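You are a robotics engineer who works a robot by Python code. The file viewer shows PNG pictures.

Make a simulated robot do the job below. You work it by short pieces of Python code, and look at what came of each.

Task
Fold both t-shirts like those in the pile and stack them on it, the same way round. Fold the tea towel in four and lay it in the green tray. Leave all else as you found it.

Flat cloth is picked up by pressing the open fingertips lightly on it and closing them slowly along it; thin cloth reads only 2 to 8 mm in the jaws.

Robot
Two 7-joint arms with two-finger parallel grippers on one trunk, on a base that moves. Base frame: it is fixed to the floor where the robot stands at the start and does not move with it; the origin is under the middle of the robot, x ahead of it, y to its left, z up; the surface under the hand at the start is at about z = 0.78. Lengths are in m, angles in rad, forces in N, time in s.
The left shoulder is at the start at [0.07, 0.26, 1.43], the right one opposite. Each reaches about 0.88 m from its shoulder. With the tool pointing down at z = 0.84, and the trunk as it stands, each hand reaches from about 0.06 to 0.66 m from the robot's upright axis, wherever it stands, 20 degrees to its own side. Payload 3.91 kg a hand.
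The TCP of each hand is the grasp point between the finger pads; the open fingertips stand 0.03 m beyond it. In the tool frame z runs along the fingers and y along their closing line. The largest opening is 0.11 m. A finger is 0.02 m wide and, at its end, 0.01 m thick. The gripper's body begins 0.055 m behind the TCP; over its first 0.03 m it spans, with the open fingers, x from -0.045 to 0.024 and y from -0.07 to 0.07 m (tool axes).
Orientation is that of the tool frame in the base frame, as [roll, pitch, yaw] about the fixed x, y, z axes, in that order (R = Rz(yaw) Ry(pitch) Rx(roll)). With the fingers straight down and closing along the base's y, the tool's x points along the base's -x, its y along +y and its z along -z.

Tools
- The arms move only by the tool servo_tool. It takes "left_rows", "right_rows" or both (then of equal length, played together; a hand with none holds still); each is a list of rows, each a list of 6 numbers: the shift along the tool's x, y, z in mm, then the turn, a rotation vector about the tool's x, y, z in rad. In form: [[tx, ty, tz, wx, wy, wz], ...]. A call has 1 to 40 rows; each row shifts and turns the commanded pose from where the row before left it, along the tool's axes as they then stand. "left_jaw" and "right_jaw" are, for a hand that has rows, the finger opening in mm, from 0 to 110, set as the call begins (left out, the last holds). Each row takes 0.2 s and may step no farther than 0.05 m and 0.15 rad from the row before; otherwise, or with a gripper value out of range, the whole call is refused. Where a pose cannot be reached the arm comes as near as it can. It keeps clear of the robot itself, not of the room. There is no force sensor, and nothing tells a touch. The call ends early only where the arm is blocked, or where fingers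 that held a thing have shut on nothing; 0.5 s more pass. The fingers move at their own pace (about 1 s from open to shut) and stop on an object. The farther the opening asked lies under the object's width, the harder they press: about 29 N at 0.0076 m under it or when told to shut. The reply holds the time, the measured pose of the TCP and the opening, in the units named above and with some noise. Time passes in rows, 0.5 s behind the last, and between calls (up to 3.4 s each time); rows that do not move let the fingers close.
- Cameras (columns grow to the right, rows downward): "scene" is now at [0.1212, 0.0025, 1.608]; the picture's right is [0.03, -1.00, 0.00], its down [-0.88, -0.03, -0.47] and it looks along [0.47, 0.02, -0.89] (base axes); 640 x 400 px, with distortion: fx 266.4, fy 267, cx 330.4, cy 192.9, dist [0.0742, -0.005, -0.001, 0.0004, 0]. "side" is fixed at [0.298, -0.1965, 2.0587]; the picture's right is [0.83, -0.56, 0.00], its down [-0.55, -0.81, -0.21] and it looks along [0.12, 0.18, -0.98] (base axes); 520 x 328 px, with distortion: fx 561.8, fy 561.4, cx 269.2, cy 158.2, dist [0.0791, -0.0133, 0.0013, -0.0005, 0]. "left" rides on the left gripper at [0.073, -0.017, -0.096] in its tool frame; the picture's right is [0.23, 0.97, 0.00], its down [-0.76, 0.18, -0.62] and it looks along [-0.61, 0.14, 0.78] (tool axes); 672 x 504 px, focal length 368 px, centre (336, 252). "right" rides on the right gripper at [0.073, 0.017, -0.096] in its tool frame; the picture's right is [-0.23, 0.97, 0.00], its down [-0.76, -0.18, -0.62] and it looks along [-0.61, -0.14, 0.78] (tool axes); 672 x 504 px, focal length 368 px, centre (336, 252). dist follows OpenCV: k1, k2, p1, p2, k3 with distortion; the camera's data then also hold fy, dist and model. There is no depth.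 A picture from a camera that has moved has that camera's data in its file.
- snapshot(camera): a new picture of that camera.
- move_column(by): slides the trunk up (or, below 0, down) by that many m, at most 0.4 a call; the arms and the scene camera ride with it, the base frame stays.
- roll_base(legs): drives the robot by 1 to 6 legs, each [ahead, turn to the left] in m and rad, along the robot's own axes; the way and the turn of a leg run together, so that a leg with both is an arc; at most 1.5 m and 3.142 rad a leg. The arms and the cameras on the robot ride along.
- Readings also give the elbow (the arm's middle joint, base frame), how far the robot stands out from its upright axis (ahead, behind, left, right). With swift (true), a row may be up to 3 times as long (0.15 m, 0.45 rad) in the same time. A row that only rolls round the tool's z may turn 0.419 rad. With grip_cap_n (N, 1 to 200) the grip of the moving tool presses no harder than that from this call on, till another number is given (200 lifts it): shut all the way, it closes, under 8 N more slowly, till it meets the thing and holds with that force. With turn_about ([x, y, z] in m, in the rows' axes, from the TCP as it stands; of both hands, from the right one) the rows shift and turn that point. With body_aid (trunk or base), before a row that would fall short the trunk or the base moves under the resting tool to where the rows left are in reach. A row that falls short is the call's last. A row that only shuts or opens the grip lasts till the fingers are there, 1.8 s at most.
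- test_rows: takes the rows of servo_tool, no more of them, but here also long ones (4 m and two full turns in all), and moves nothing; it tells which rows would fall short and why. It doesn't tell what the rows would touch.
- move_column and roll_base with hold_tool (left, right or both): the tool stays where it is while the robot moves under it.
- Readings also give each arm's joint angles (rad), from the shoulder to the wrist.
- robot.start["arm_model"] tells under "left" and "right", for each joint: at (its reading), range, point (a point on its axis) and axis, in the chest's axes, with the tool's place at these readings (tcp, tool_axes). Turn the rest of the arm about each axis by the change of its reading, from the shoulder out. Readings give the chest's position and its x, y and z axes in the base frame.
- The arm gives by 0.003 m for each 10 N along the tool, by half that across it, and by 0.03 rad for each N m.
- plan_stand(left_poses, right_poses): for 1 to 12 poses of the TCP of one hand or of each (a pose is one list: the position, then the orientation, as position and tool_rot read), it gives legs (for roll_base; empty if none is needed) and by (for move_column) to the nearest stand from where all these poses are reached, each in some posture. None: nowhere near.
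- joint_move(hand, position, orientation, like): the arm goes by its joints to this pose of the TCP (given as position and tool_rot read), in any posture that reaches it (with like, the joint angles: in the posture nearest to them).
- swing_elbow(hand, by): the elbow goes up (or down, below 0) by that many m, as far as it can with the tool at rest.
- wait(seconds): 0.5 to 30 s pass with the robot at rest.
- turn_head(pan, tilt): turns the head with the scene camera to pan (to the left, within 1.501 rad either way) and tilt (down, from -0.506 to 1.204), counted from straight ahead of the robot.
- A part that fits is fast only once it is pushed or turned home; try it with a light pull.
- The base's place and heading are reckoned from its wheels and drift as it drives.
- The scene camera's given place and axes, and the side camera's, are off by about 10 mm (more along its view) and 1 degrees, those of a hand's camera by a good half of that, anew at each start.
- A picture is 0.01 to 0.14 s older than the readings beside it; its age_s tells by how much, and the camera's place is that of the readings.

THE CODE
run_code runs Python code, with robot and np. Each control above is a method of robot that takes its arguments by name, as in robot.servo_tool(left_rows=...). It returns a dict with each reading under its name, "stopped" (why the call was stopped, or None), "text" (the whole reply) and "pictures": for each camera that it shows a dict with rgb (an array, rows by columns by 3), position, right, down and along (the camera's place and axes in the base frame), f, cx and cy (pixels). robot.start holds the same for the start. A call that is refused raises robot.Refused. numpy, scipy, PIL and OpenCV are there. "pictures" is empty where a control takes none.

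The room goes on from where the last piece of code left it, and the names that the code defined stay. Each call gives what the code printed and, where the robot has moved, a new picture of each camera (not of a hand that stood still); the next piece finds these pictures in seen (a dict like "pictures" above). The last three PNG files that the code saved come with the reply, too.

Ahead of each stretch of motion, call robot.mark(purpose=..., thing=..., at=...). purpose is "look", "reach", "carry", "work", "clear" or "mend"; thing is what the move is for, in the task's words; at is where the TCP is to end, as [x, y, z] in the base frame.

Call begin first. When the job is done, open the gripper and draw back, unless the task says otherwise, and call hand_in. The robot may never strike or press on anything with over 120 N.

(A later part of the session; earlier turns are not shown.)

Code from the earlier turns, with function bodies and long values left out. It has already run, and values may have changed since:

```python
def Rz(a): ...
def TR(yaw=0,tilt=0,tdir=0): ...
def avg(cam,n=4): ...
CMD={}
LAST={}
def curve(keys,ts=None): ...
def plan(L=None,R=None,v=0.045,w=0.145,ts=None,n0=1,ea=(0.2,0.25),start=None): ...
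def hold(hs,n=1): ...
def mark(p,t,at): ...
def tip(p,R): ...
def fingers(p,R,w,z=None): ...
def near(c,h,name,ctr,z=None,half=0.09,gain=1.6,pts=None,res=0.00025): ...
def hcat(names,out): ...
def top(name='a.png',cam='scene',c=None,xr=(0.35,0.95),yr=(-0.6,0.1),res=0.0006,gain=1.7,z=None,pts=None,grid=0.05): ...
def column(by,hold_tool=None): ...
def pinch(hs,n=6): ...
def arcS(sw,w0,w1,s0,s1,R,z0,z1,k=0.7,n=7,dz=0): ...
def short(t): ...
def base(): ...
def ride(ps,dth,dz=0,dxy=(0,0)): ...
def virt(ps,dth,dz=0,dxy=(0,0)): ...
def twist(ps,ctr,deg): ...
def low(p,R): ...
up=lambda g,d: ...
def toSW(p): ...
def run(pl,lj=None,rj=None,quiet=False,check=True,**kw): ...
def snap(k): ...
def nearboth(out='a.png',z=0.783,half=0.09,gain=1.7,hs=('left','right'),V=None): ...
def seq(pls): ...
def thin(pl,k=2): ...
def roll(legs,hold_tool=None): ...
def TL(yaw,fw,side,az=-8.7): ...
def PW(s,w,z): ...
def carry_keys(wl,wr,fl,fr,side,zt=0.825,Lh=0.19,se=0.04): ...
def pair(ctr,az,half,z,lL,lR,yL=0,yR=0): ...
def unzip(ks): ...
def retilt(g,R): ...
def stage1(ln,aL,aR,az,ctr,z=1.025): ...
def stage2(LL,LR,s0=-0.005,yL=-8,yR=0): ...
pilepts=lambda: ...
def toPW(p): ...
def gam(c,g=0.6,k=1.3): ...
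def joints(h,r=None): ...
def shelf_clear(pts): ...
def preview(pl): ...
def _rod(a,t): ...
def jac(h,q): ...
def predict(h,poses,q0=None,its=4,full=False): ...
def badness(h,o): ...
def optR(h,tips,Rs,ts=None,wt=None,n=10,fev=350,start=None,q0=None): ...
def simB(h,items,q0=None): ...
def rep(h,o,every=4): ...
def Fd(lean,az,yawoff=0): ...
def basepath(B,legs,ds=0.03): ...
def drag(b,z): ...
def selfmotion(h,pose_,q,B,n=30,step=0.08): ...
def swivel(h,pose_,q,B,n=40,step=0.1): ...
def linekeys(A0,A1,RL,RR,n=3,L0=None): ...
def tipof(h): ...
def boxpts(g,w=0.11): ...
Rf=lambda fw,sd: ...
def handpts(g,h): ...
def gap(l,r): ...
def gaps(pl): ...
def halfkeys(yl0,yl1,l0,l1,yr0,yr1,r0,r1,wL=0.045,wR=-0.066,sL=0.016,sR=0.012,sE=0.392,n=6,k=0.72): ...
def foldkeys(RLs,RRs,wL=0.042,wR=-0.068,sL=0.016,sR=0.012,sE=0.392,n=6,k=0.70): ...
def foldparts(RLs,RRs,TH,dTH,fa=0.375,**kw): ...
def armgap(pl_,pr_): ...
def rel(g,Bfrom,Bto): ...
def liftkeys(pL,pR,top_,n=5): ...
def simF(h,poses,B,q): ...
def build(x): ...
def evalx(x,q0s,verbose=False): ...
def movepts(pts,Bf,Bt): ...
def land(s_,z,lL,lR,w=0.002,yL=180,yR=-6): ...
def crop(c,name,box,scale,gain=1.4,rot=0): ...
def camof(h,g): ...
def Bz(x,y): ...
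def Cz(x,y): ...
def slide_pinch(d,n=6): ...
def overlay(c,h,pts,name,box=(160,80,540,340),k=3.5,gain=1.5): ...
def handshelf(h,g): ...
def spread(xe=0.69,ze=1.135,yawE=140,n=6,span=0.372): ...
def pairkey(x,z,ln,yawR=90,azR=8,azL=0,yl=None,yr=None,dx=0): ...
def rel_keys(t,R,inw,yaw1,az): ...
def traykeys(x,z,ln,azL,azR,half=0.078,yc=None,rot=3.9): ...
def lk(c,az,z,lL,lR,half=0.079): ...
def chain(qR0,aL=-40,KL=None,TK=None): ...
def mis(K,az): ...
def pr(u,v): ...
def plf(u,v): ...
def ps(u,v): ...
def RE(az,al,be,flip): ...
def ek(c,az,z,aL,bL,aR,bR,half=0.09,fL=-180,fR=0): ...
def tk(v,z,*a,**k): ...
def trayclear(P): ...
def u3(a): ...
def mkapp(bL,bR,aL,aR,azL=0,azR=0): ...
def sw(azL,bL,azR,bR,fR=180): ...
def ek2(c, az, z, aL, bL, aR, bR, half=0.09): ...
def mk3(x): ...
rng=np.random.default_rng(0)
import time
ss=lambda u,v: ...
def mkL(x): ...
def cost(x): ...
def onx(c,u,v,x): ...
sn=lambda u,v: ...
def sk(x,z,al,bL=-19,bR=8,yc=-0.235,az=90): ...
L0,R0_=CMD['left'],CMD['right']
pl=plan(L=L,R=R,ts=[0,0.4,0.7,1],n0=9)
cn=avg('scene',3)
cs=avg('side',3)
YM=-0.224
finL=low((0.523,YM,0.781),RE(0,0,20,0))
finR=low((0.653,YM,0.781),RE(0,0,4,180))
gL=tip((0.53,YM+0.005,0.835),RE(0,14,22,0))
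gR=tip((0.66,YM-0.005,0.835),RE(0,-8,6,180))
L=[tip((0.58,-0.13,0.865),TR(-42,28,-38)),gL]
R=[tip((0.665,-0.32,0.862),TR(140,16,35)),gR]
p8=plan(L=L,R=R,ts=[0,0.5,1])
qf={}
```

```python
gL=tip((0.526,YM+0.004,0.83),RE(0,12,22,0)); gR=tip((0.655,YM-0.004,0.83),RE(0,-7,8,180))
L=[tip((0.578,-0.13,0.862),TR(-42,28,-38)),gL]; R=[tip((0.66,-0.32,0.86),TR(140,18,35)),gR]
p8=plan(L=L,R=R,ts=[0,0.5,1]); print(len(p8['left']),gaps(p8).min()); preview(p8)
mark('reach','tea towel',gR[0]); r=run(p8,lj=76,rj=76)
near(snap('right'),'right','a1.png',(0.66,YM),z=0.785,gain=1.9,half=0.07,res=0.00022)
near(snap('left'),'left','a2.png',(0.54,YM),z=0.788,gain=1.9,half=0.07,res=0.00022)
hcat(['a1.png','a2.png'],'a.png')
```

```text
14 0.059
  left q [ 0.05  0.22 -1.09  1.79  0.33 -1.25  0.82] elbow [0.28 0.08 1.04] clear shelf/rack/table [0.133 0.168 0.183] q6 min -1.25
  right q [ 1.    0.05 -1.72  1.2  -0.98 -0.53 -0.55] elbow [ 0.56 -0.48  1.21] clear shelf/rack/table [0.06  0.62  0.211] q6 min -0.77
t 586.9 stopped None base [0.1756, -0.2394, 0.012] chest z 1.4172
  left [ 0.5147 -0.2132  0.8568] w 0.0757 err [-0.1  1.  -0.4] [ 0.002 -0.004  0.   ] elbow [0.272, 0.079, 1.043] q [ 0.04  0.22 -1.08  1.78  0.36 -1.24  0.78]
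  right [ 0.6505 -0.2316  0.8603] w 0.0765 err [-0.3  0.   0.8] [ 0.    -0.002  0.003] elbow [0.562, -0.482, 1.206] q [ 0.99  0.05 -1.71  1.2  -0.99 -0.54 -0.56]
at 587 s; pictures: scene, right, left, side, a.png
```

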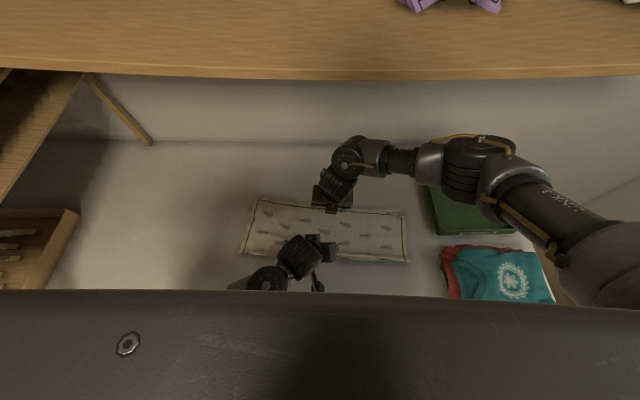

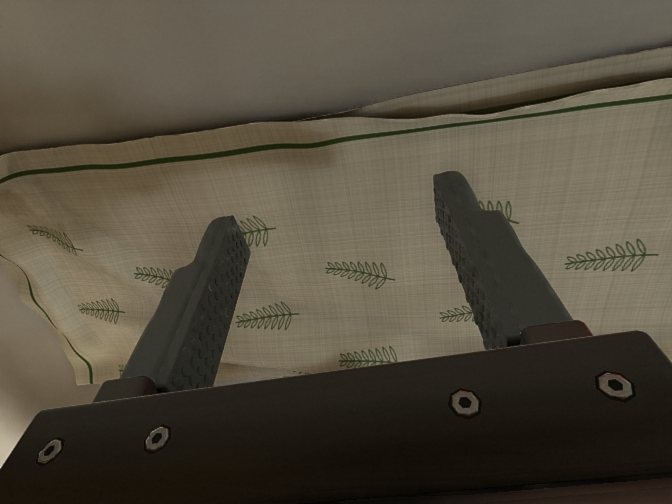

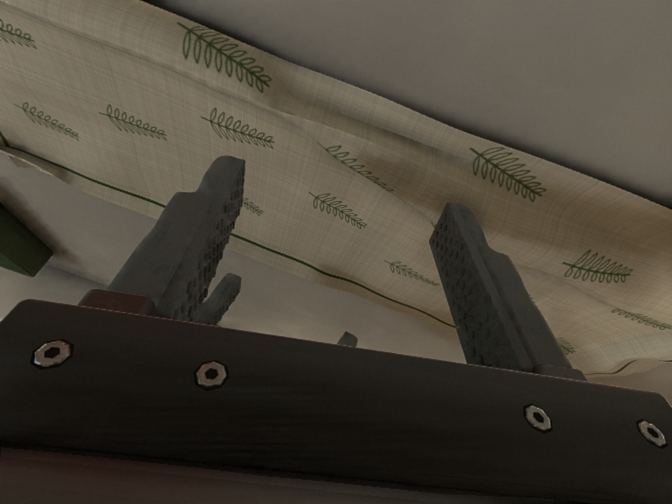

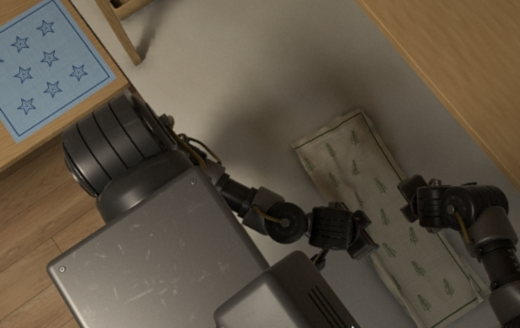

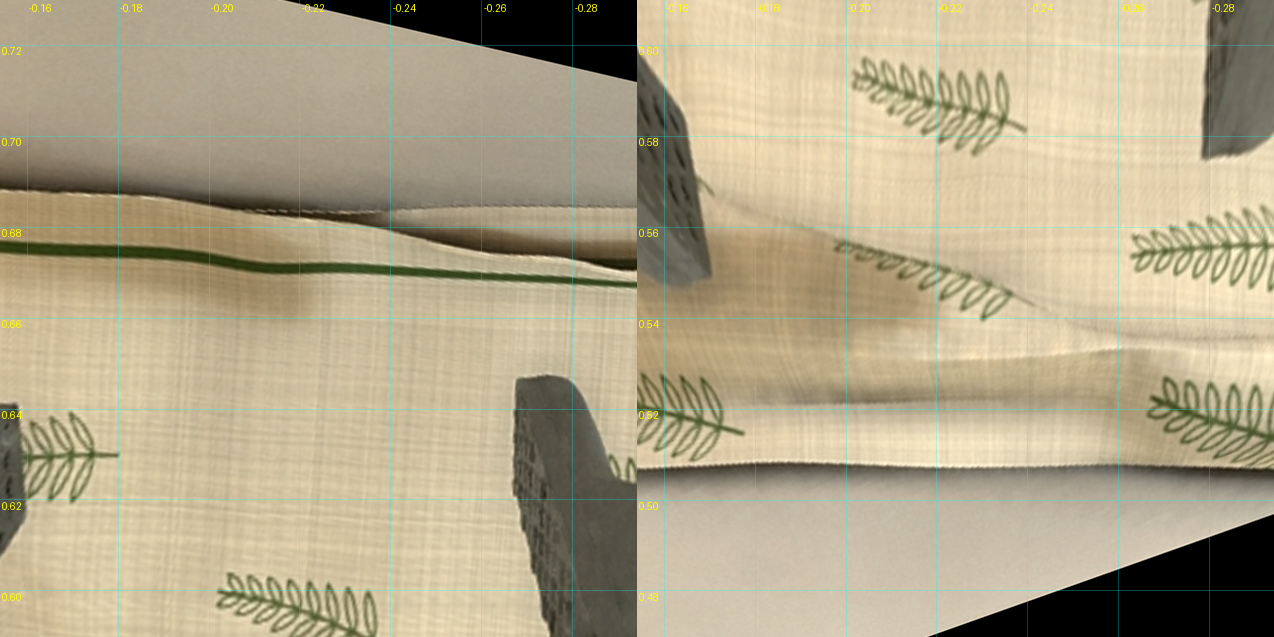

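```python
finL=low((0.521,YM,0.7810),RE(0,0,20,0)); finR=low((0.643,YM,0.7808),RE(0,0,6,180))
print(finL[0]+0.03*finL[1][:,2],finR[0]+0.03*finR[1][:,2],gap(finL,finR))
pl=plan(L=[(finL[0]+[0,0,0.018],finL[1]),finL],R=[(finR[0]+[0,0,0.018],finR[1]),finR],ts=[0,0.55,1],n0=6); preview(pl)
mark('reach','tea towel',finR[0]); r=run(pl)
cr=snap('right'); cl=snap('left')
crop(cr,'a1.png',(160,60,520,380),1.8,gain=2.0); crop(cl,'a2.png',(160,60,520,380),1.8,gain=2.0); hcat(['a1.png','a2.png'],'a.png')
```

```text
[ 0.5304 -0.224   0.7844] [ 0.6529 -0.224   0.7818] 0.0538737074904243
  left q [ 0.19  0.13 -1.29  1.53  0.5  -1.33  0.8 ] elbow [0.32 0.04 1.05] clear shelf/rack/table [0.268 0.27  0.151] q6 min -1.38
  right q [ 0.94 -0.13 -1.78  0.83 -0.98 -0.46 -0.66] elbow [ 0.54 -0.42  1.19] clear shelf/rack/table [0.063 0.59  0.166] q6 min -0.53
t 588.5 stopped None base [0.1756, -0.2394, 0.012] chest z 1.4173
  left [ 0.5204 -0.2231  0.8135] w 0.0757 err [0.3 0.9 0.9] [-0.     0.     0.001] elbow [0.323, 0.044, 1.047] q [ 0.19  0.13 -1.29  1.53  0.5  -1.33  0.8 ]
  right [ 0.649  -0.2238  0.8129] w 0.0765 err [-0.8  0.2  1.2] [-0.004 -0.     0.002] elbow [0.542, -0.415, 1.192] q [ 0.94 -0.13 -1.78  0.84 -0.98 -0.47 -0.66]
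at 589 s; pictures: scene, right, left, side, a.png
```

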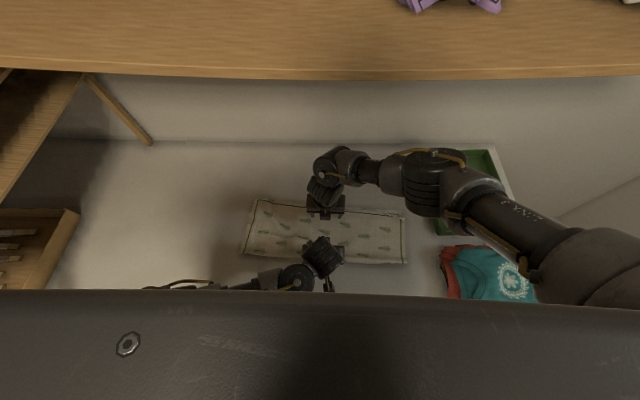

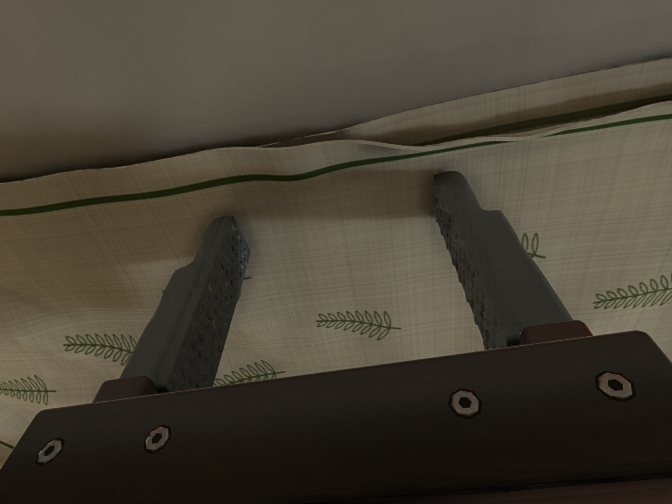

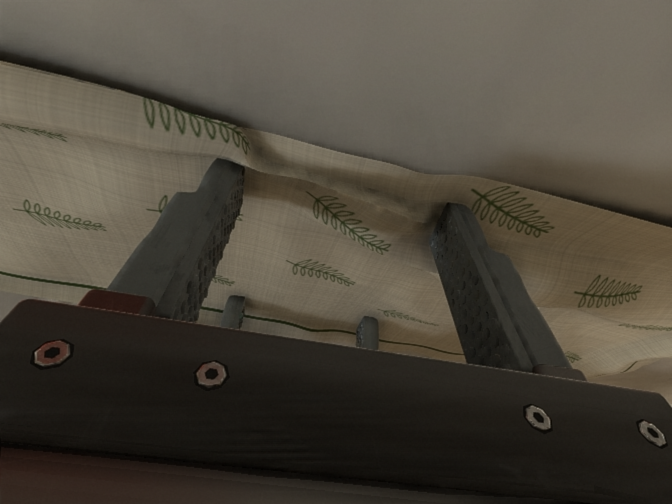

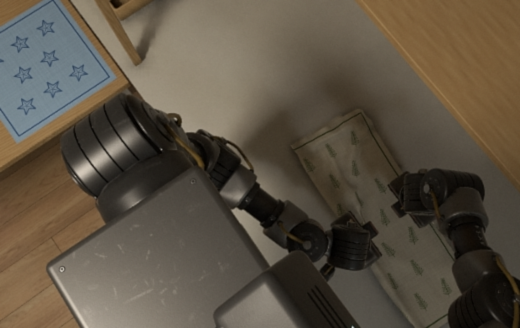

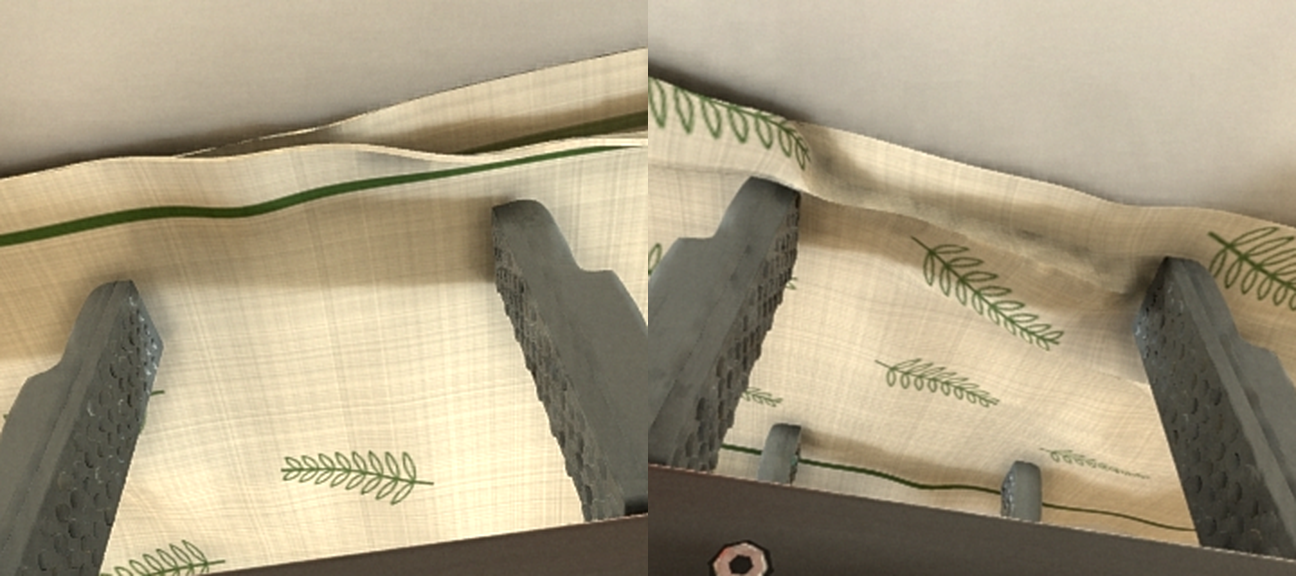

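```python
pl={h:[(CMD[h][0]+np.array([0,0,-0.0012]),CMD[h][1])]*10 for h in CMD}
mark('work','tea towel',pl['right'][-1][0])
r=run(pl,lj=0,rj=0,grip_cap_n=7.5)
cr=snap('right'); cl=snap('left')
crop(cr,'a1.png',(160,40,520,360),1.8,gain=2.0); crop(cl,'a2.png',(160,40,520,360),1.8,gain=2.0); hcat(['a1.png','a2.png'],'a.png')
```

```text
t 591.0 stopped None base [0.1756, -0.2394, 0.012] chest z 1.4172
  left [ 0.5199 -0.2239  0.8132] w 0.0451 err [-0.2  0.1  1.8] [-0.001 -0.005  0.001] elbow [0.323, 0.045, 1.047] q [ 0.19  0.13 -1.3   1.53  0.51 -1.33  0.8 ]
  right [ 0.6489 -0.2239  0.8126] w 0.044 err [-0.9  0.1  2.1] [-0.002  0.004  0.002] elbow [0.542, -0.415, 1.192] q [ 0.94 -0.13 -1.78  0.83 -0.98 -0.46 -0.67]
at 591 s; pictures: scene, right, left, side, a.png
```

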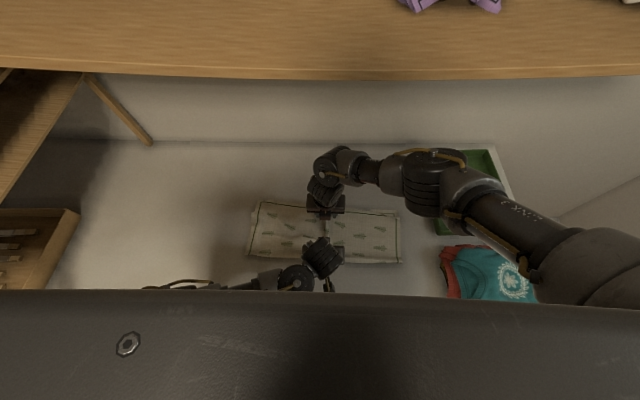

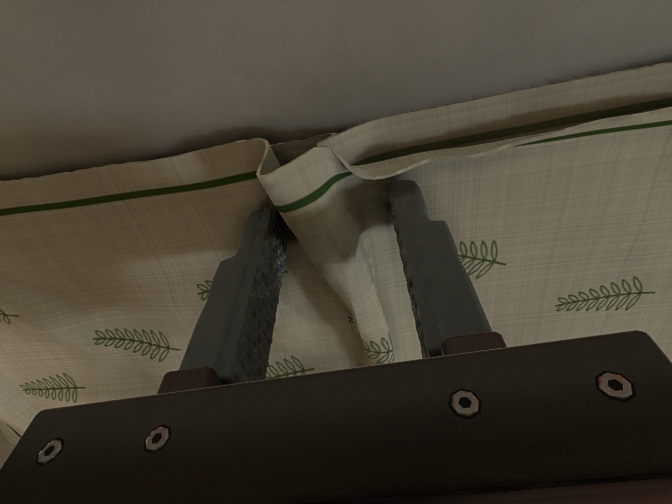

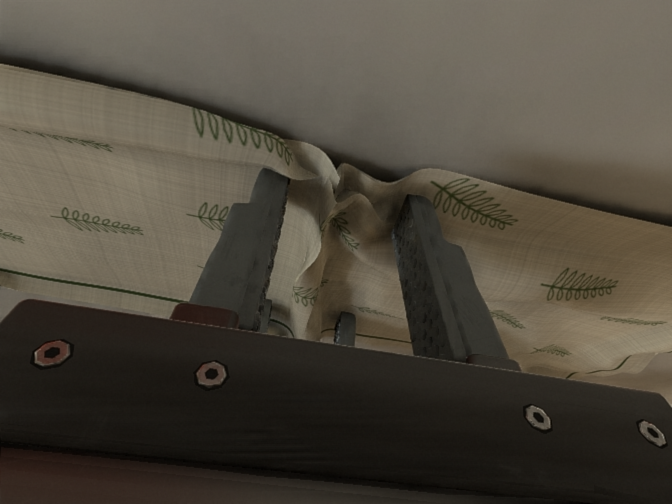

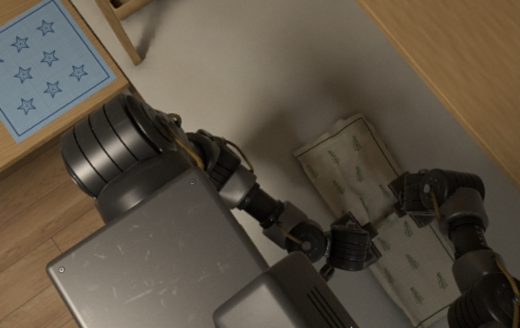

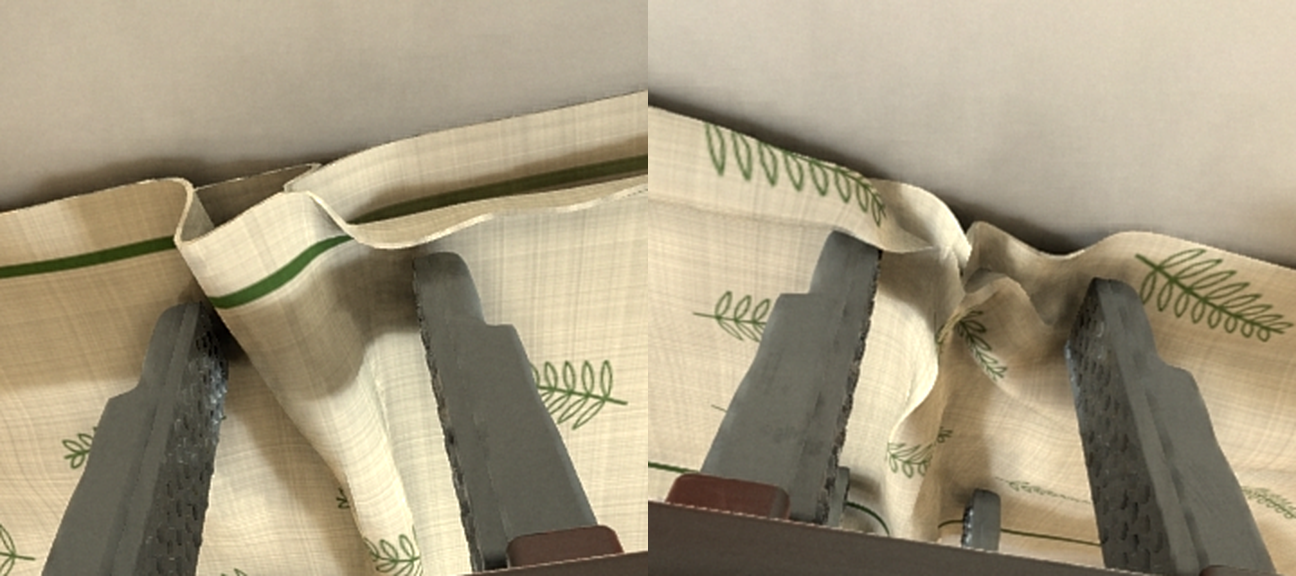

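```python
cr=snap('right'); crop(cr,'b.png',(200,60,460,300),3,gain=2.0)
r=run(hold(list(CMD),6),lj=0,rj=0,grip_cap_n=7.5,quiet=True); print(r['left_grip_width'],r['right_grip_width'])
r=run(hold(list(CMD),2),lj=0,rj=0,grip_cap_n=200)
cr=avg('right',2); cl=avg('left',2)
crop(cr,'a1.png',(220,70,440,300),3,gain=2.0); crop(cl,'a2.png',(240,70,460,300),3,gain=2.0); hcat(['a1.png','a2.png'],'a.png')
```

```text
0.0078 0.0111
t 596.8 stopped None base [0.1756, -0.2394, 0.012] chest z 1.4172
  left [ 0.5204 -0.2234  0.8132] w 0.0078 err [0.3 0.6 1.8] [-0.005  0.002  0.002] elbow [0.321, 0.044, 1.0461] q [ 0.19  0.13 -1.29  1.53  0.5  -1.33  0.79]
  right [ 0.6489 -0.2233  0.8126] w 0.0087 err [-0.9  0.7  2.1] [-0.002  0.002 -0.002] elbow [0.542, -0.415, 1.192] q [ 0.94 -0.13 -1.78  0.83 -0.98 -0.47 -0.66]
at 597 s; pictures: scene, right, left, side, b.png, a.png
```

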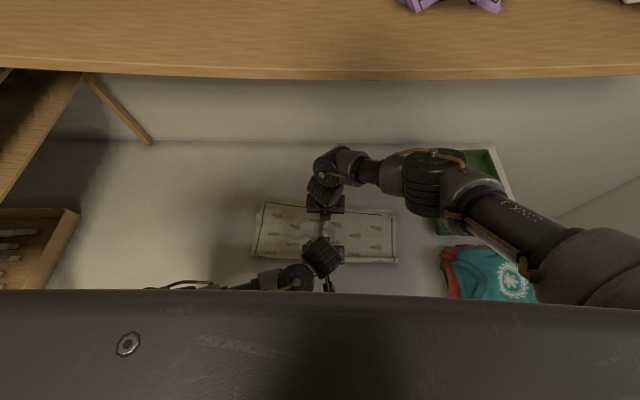

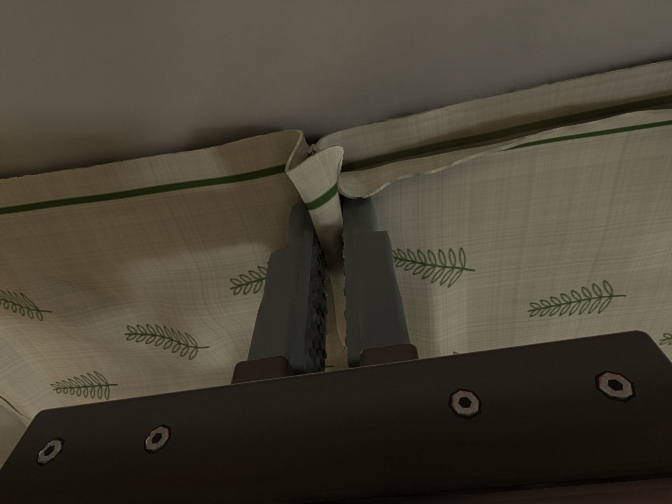

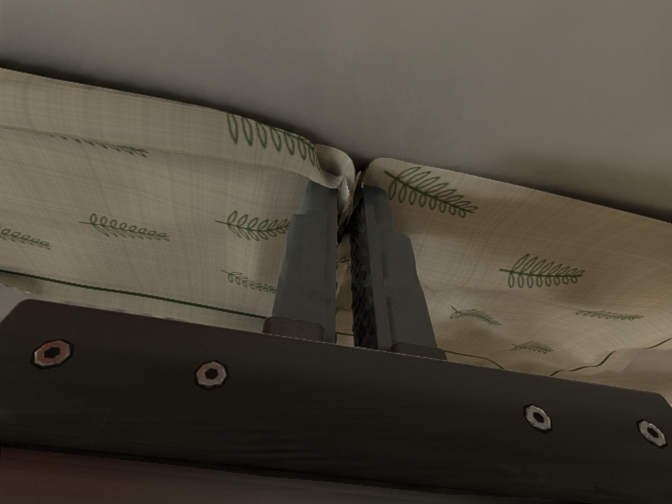

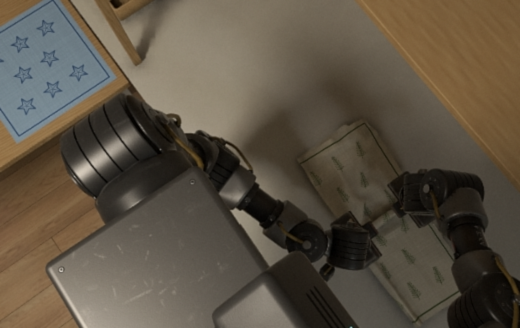

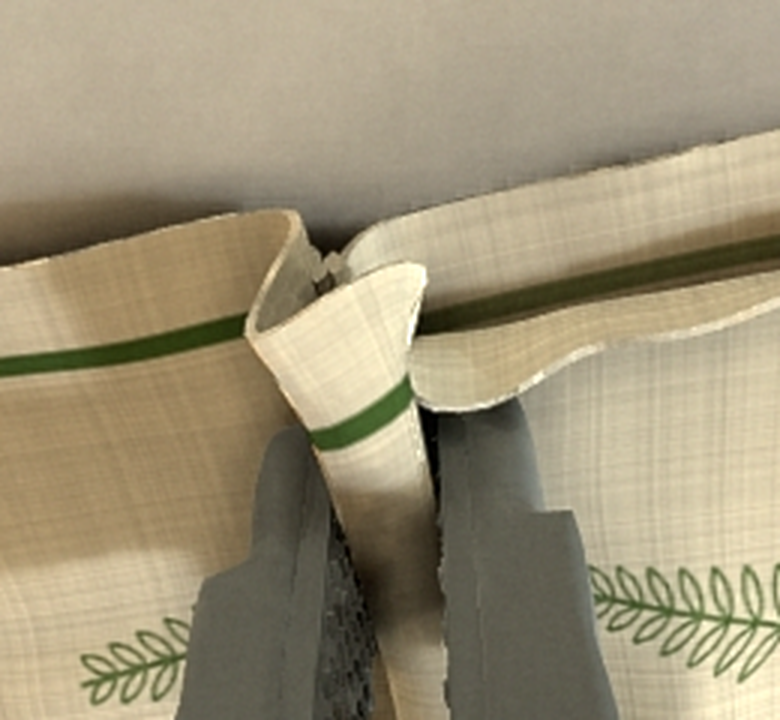

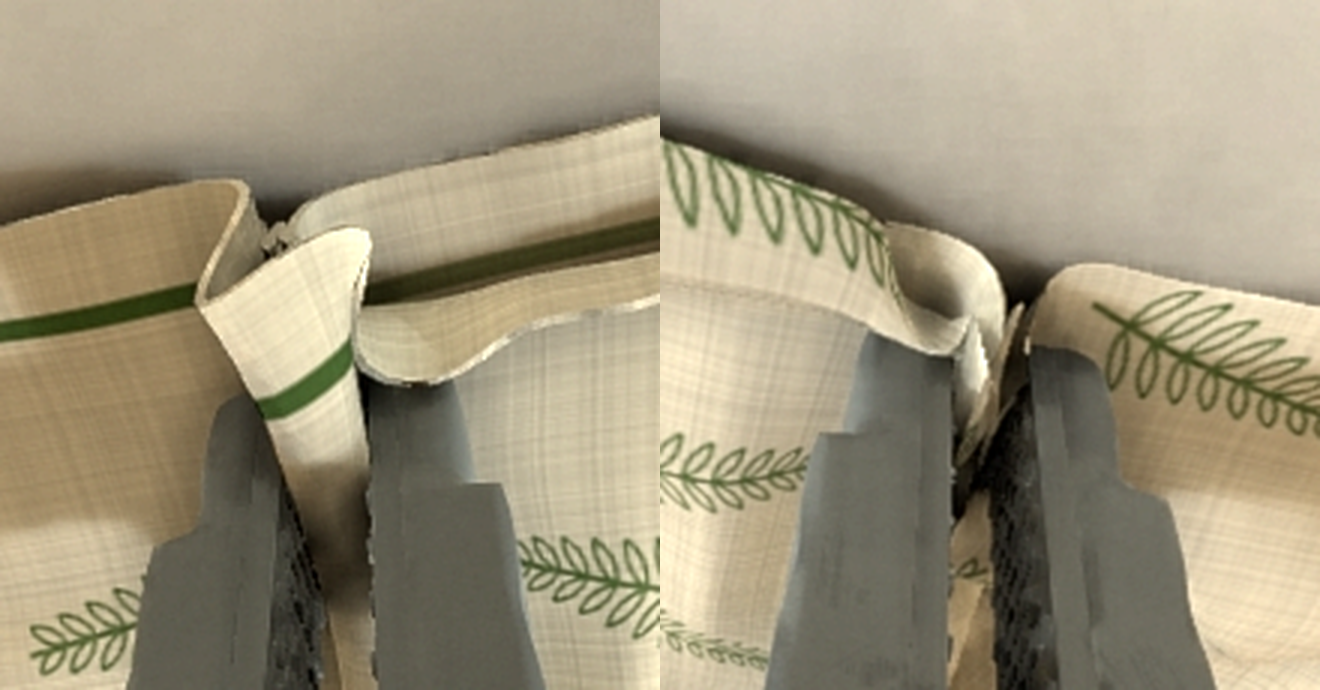

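```python
tL,tR=tipof('left'),tipof('right'); HF=np.linalg.norm(tL-tR)/2; print(tL,tR,HF)
B2=(*base(),1.417)
posL=[((0.597,-0.224),180,0.86),((0.64,-0.215),160,0.965),((0.70,-0.17),135,1.075)]
def mk9(x): return [ek(*posL[i],*x[4*i:4*i+4],half=HF) for i in range(3)]
q0={h:LAST[h+'_joint angles'] for h in CMD}
legs=[[0,-0.52],[0.06,-0.13]]; bp=basepath(B2,legs); B3=bp[-1]; print(np.round(B3,3))
def cost9(x,v=False):
    K=mk9(x); c=0
    ps_={h:curve([CMD[h]]+[k[i] for k in K],[0,0.25,0.6,1])(np.linspace(0,1,13)[1:]) for i,h in enumerate(('left','right'))}
    for h in ps_:
        o=simF(h,ps_[h],B2,q0[h]); q=np.array([a[0] for a in o]); cl_=np.min([shelf_clear(a[1]) for a in o],0)
        c+=max(0,0.06-cl_[0])*200+sum(a[2] for a in o)*50+max(0,-1.38-q[:,5].min())*30+max(0,np.abs(q[:,4]).max()-1.3)*20+np.abs(np.diff(q,axis=0)).sum()*0.25
        pts=jac(h,q[-1])[2]@Rz(B3[2]).T+np.array([B3[0],B3[1],B3[3]]); c+=max(0,0.06-shelf_clear(pts)[0])*100
        if v: print(h,'after turn clear',shelf_clear(pts))
    c+=max(0,0.045-min(gap(a,b) for a,b in zip(ps_['left'][::2],ps_['right'][::2])))*200
    c+=sum(((x[4*i+1]+22)/12)**2*w+((x[4*i+3]+6)/12)**2*w for i,w in enumerate((0.3,0.4,0.5)))
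    return c
x=np.array([-16,-24,4,-6, 0,-34,22,-4, 35,-38,48,0.]); cb=cost9(x); t0=time.time()
while time.time()-t0<45:
    y=x+rng.normal(0,3,12)*(rng.random(12)<0.35); c=cost9(y)
    if c<cb: x,cb=y,c
print(np.round(x),cb); cost9(x,True); X9=x.copy()
K=mk9(x); p9=plan(L=[k[0] for k in K],R=[k[1] for k in K],ts=[0,0.25,0.6,1],v=0.035)
print(len(p9['left']),gaps(p9).min())
for h in p9: rep(h,predict(h,p9[h]),3)
```

```text
[ 0.5304 -0.224   0.7832] [ 0.6529 -0.224   0.7806] 0.06128767056155343
[ 0.226 -0.272 -0.638  1.417]
[-20. -21.  21.  -6. -13. -36.  44.  -5.  28. -47.  67.  -5.] 5.7609125454949535
left after turn clear [0.0539 0.4365 0.2123]
right after turn clear [0.1485 0.8769 0.3127]
20 0.054
   l 0 [ 0.18  0.13 -1.28  1.54  0.49 -1.32  0.79] elb [0.32 0.05 1.05] wr [ 0.46 -0.22  0.99] clr [0.27 0.3  0.15] e 0.0
   l 3 [ 0.05  0.17 -1.06  1.73  0.35 -1.26  0.76] elb [0.28 0.06 1.04] wr [ 0.45 -0.19  1.03] clr [0.27 0.28 0.18] e 0.001
   l 6 [-0.12  0.13 -0.7   1.95 -0.02 -1.24  0.72] elb [0.22 0.05 1.04] wr [ 0.45 -0.15  1.07] clr [0.23 0.3  0.2 ] e 0.0
   l 9 [-0.15  0.05 -0.47  2.09 -0.34 -1.32  0.62] elb [0.21 0.03 1.04] wr [ 0.47 -0.13  1.12] clr [0.18 0.32 0.2 ] e 0.001
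   l 12 [-0.1  -0.   -0.32  2.2  -0.63 -1.38  0.49] elb [0.23 0.01 1.04] wr [ 0.48 -0.11  1.16] clr [0.14 0.32 0.2 ] e 0.0
   l 15 [ 0.02  0.14 -0.35  2.29 -0.72 -1.36  0.37] elb [0.28 0.07 1.04] wr [ 0.48 -0.08  1.19] clr [0.11 0.28 0.2 ] e 0.0
   l 18 [ 0.09  0.22 -0.33  2.31 -0.84 -1.3   0.35] elb [0.3  0.1  1.05] wr [ 0.49 -0.06  1.21] clr [0.1  0.25 0.21] e 0.001
   l 19 [ 0.1   0.23 -0.33  2.32 -0.85 -1.3   0.37] elb [0.31 0.1  1.05] wr [ 0.49 -0.06  1.21] clr [0.1  0.24 0.21] e 0.0
   r 0 [ 0.94 -0.11 -1.77  0.85 -0.97 -0.46 -0.67] elb [ 0.54 -0.42  1.19] wr [ 0.63 -0.23  1.  ] clr [0.08 0.59 0.17] e 0.0
   r 3 [ 0.97  0.07 -1.7   1.17 -0.91 -0.46 -0.63] elb [ 0.56 -0.49  1.2 ] wr [ 0.63 -0.27  1.04] clr [0.07 0.63 0.2 ] e 0.0
   r 6 [ 0.97  0.29 -1.59  1.47 -0.78 -0.42 -0.61] elb [ 0.55 -0.57  1.21] wr [ 0.63 -0.32  1.08] clr [0.07 0.69 0.24] e 0.0
   r 9 [ 0.93  0.45 -1.49  1.65 -0.62 -0.44 -0.54] elb [ 0.53 -0.63  1.21] wr [ 0.63 -0.36  1.11] clr [0.07 0.73 0.28] e 0.0
   r 12 [ 0.86  0.52 -1.4   1.79 -0.41 -0.54 -0.51] elb [ 0.51 -0.66  1.2 ] wr [ 0.61 -0.37  1.14] clr [0.08 0.74 0.3 ] e 0.001
   r 15 [ 0.78  0.51 -1.35  1.88 -0.14 -0.69 -0.59] elb [ 0.5  -0.65  1.18] wr [ 0.6  -0.36  1.15] clr [0.09 0.72 0.32] e 0.001
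   r 18 [ 0.74  0.47 -1.33  1.9   0.06 -0.77 -0.69] elb [ 0.49 -0.64  1.16] wr [ 0.59 -0.34  1.16] clr [0.1  0.71 0.31] e 0.001
   r 19 [ 0.73  0.47 -1.33  1.9   0.07 -0.77 -0.7 ] elb [ 0.49 -0.64  1.16] wr [ 0.59 -0.34  1.16] clr [0.1  0.71 0.31] e 0.0
at 597 s; pictures: none, as the robot has not moved
```

```python
zs=[float((g[0]+0.03*g[1][:,2])[2]) for g in p9['right']]; print(np.round(zs,3))
print([round(float(np.linalg.norm(a[0]+0.03*a[1][:,2]-b[0]-0.03*b[1][:,2])),4) for a,b in zip(p9['left'],p9['right'])])
k=int(np.argmin(np.abs(np.array(zs)-0.905)))+1
mark('work','tea towel',p9['right'][-1][0])
r=run({h:p9[h][:k] for h in p9})
cr=avg('right',2); cl=avg('left',2)
crop(cr,'a1.png',(160,0,520,330),1.8,gain=2.0); crop(cl,'a2.png',(160,0,520,330),1.8,gain=2.0); hcat(['a1.png','a2.png'],'a.png')
```

```text
[0.783 0.791 0.804 0.822 0.842 0.862 0.882 0.902 0.921 0.941 0.959 0.978 0.996 1.014 1.032 1.048 1.06  1.068 1.073 1.075]
[0.1226, 0.1225, 0.1225, 0.1225, 0.1225, 0.1226, 0.1227, 0.1225, 0.1225, 0.1226, 0.1226, 0.1227, 0.1227, 0.1228, 0.1229, 0.1228, 0.1228, 0.1227, 0.1226, 0.1226]
t 599.0 stopped None base [0.1756, -0.2394, 0.012] chest z 1.417
  left [ 0.5363 -0.2039  0.9273] w 0.0073 err [-0.   1.1  0.1] [0.004 0.    0.   ] elbow [0.225, 0.059, 1.039] q [-0.11  0.14 -0.69  2.01 -0.08 -1.27  0.72]
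  right [ 0.6645 -0.2443  0.9282] w 0.0066 err [-0.6 -0.2  0.6] [ 0.001  0.002 -0.001] elbow [0.55, -0.596, 1.211] q [ 0.97  0.36 -1.57  1.55 -0.72 -0.43 -0.57]
at 599 s; pictures: scene, right, left, side, a.png
```

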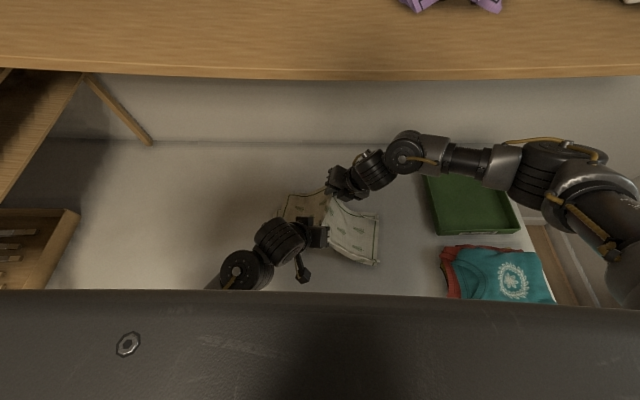

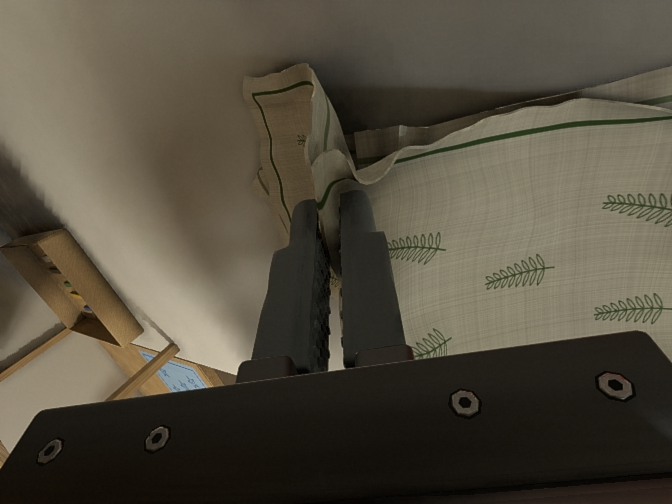

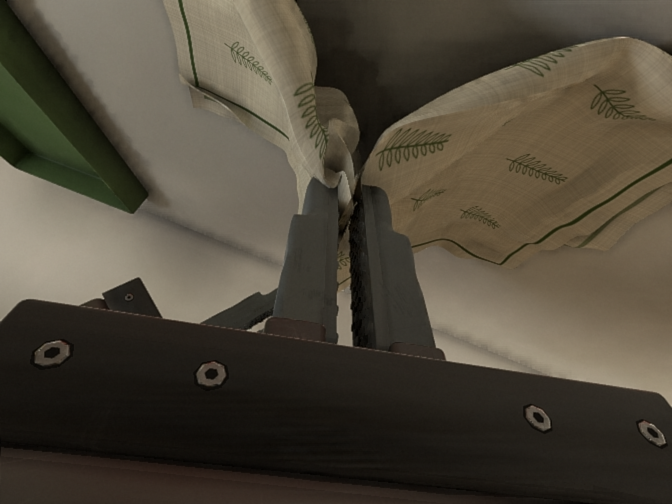

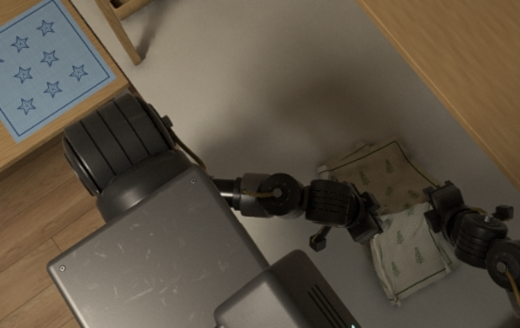

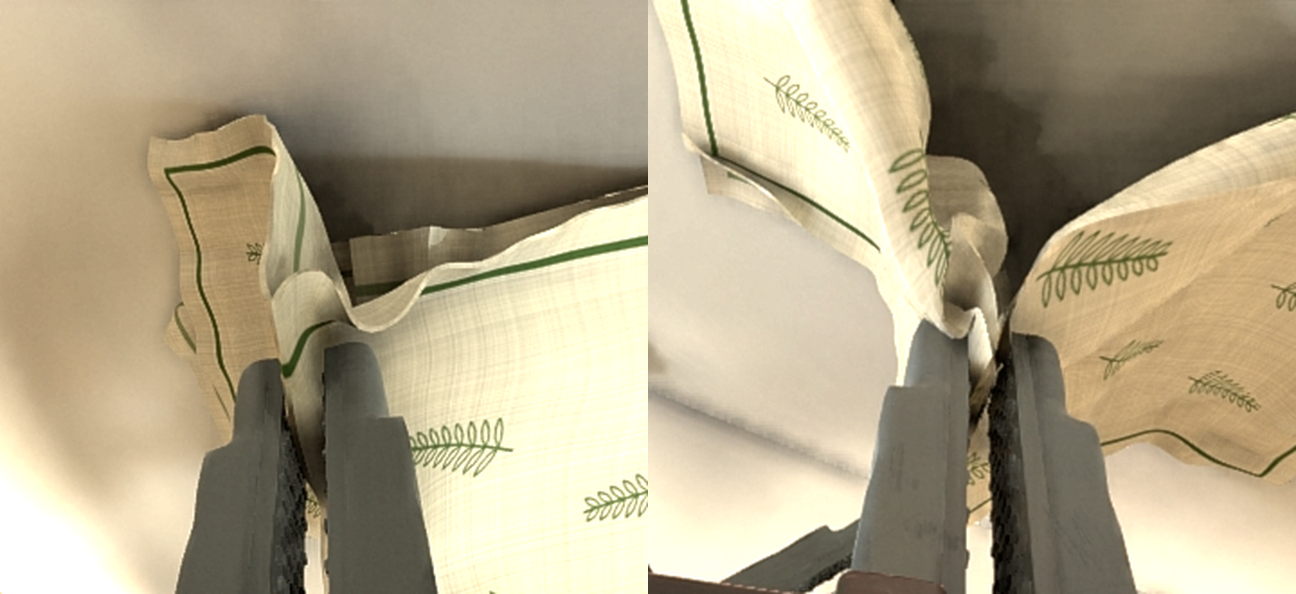

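```python
back={h:[p9[h][i] for i in range(k-2,0,-1)] for h in p9}
K_={h:[back[h][2],back[h][-1]] for h in back}
pl=plan(L=K_['left'],R=K_['right'],v=0.022); print(len(pl['left']),gaps(pl).min())
mark('mend','tea towel',pl['right'][-1][0]); r=run(pl)
top('a.png','scene',xr=(0.44,0.76),yr=(-0.55,0.08),res=0.0005,gain=1.9,c=avg('scene',3))
top('b.png','side',xr=(0.44,0.76),yr=(-0.55,0.08),res=0.0005,gain=1.9,c=avg('side',3))
```

```text
8 0.054
t 601.2 stopped None base [0.1756, -0.2394, 0.012] chest z 1.4171
  left [ 0.5201 -0.2224  0.8224] w 0.0075 err [-0.1  1.   1.3] [-0.003 -0.006  0.005] elbow [0.314, 0.052, 1.045] q [ 0.17  0.15 -1.26  1.58  0.5  -1.31  0.78]
  right [ 0.6495 -0.2248  0.8222] w 0.0071 err [-0.4  0.5  1.4] [-0.001 -0.002  0.003] elbow [0.549, -0.436, 1.195] q [ 0.96 -0.07 -1.77  0.94 -0.96 -0.47 -0.64]
at 601 s; pictures: scene, right, left, side, a.png, b.png
```

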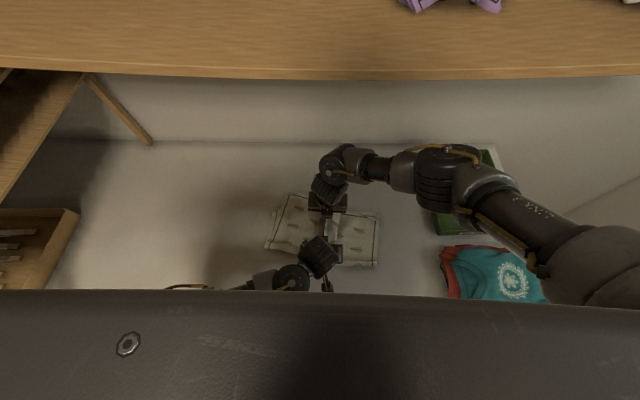

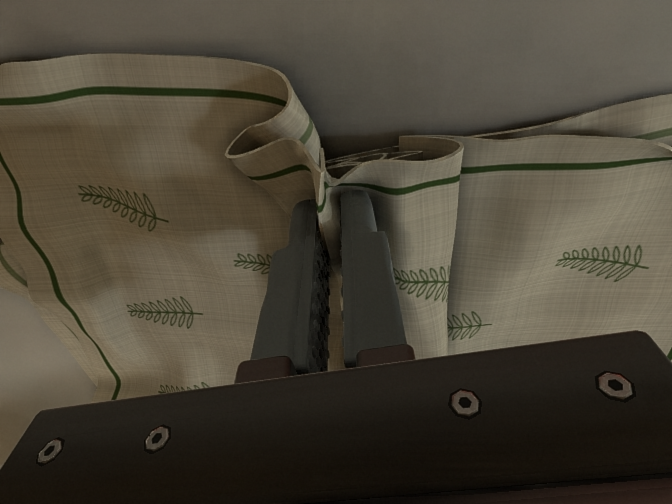

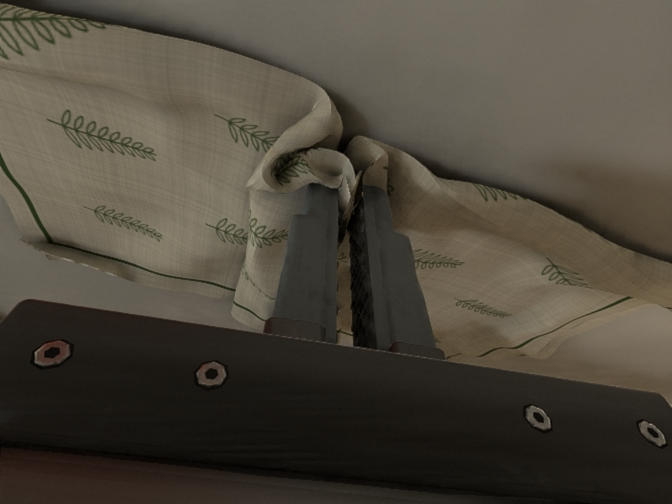

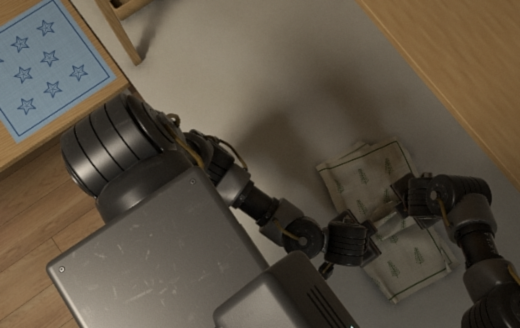

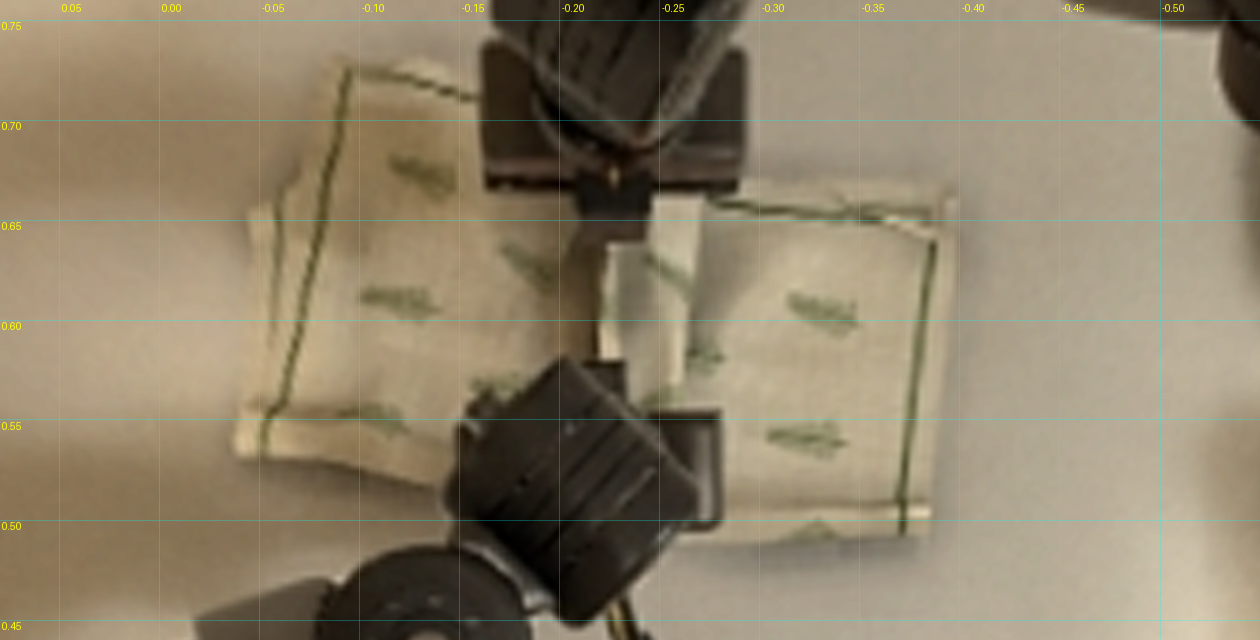

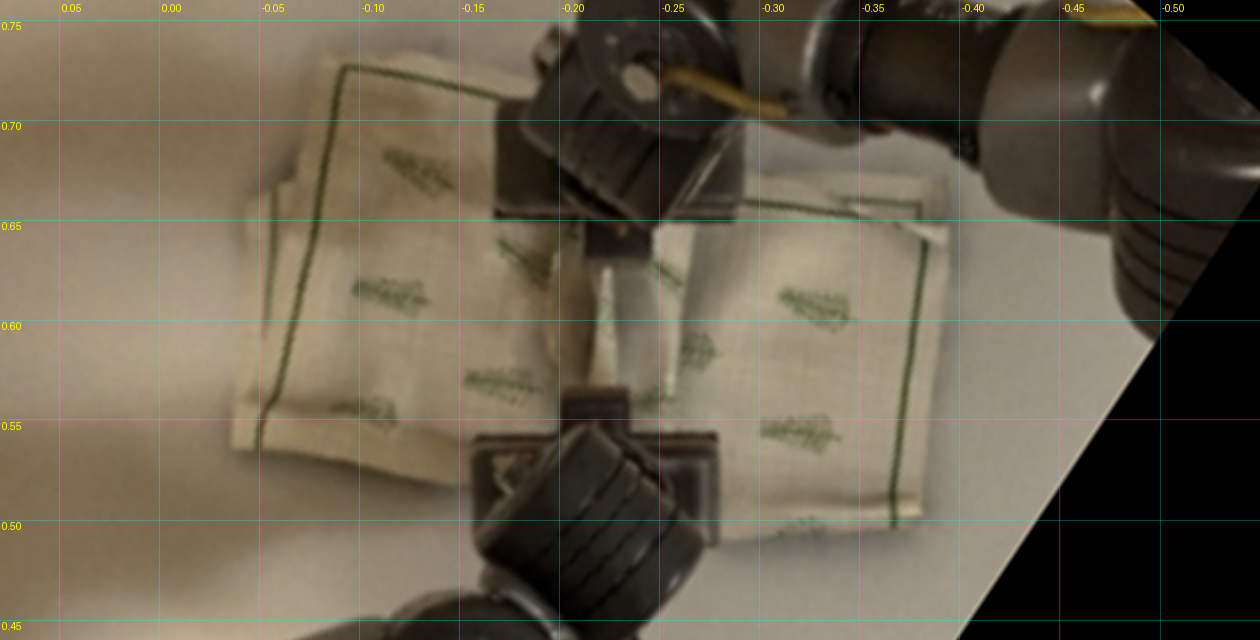

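```python
L0,R0_=CMD['left'],CMD['right']
gL=tip((0.513,-0.362,0.825),RE(-3,10,22,0)); gR=tip((0.646,-0.372,0.825),RE(-3,-4,8,180))
L=[(L0[0]+[0,0,0.008],L0[1]),tip((0.527,-0.226,0.845),RE(0,12,22,0)),tip((0.52,-0.30,0.85),RE(-2,14,23,0)),gL]
R=[(R0_[0]+[0,0,0.008],R0_[1]),tip((0.652,-0.23,0.845),RE(0,-7,8,180)),tip((0.649,-0.305,0.85),RE(-2,-7,8,180)),gR]
pl=plan(L=L,R=R,ts=[0,0.25,0.5,0.77,1],n0=12); print(len(pl['left']),gaps(pl).min())
for h in pl: rep(h,predict(h,pl[h]),4)
mark('mend','tea towel',gR[0]); r=run(pl,lj=46,rj=46,grip_cap_n=200)
near(snap('right'),'right','a1.png',(0.65,-0.375),z=0.783,gain=1.9,half=0.07,res=0.00022)
near(snap('left'),'left','a2.png',(0.53,-0.37),z=0.785,gain=1.9,half=0.07,res=0.00022)
hcat(['a1.png','a2.png'],'a.png')
```

```text
12 0.054
   l 0 [ 0.16  0.14 -1.24  1.58  0.48 -1.31  0.78] elb [0.31 0.05 1.04] wr [ 0.45 -0.22  1.  ] clr [0.28 0.29 0.16] e 0.0
   l 4 [ 0.12  0.19 -1.18  1.75  0.46 -1.32  0.76] elb [0.3  0.07 1.04] wr [ 0.45 -0.19  1.03] clr [0.27 0.27 0.18] e 0.0
   l 8 [ 0.17  0.04 -1.31  1.64  0.54 -1.29  0.79] elb [0.32 0.01 1.04] wr [ 0.43 -0.27  1.04] clr [0.27 0.32 0.19] e 0.0
   l 11 [ 0.19 -0.1  -1.35  1.43  0.53 -1.26  0.81] elb [ 0.32 -0.04  1.05] wr [ 0.43 -0.32  1.03] clr [0.27 0.32 0.18] e 0.0
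   r 0 [ 0.95 -0.07 -1.77  0.93 -0.96 -0.46 -0.64] elb [ 0.55 -0.44  1.19] wr [ 0.63 -0.23  1.01] clr [0.08 0.6  0.17] e 0.0
   r 4 [ 1.    0.02 -1.72  1.17 -1.02 -0.53 -0.54] elb [ 0.56 -0.47  1.21] wr [ 0.62 -0.25  1.05] clr [0.06 0.61 0.21] e 0.0
   r 8 [ 1.02  0.3  -1.7   1.48 -1.03 -0.57 -0.49] elb [ 0.56 -0.58  1.22] wr [ 0.62 -0.35  1.06] clr [0.05 0.71 0.23] e 0.001
   r 11 [ 0.99  0.38 -1.73  1.46 -0.97 -0.57 -0.56] elb [ 0.55 -0.6   1.21] wr [ 0.61 -0.39  1.04] clr [0.06 0.75 0.21] e 0.0
t 609.0 stopped None base [0.1756, -0.2394, 0.012] chest z 1.4177
  left [ 0.5011 -0.3555  0.8527] w 0.0464 err [-0.9  1.1  0.3] [-0.005 -0.002  0.001] elbow [0.32, -0.041, 1.052] q [ 0.19 -0.09 -1.35  1.43  0.55 -1.25  0.8 ]
  right [ 0.6414 -0.3741  0.8551] w 0.0462 err [-0.3 -0.2  0.5] [ 0.001 -0.001  0.004] elbow [0.551, -0.604, 1.217] q [ 1.    0.38 -1.75  1.47 -0.96 -0.57 -0.56]
at 609 s; pictures: scene, right, left, side, a.png
```

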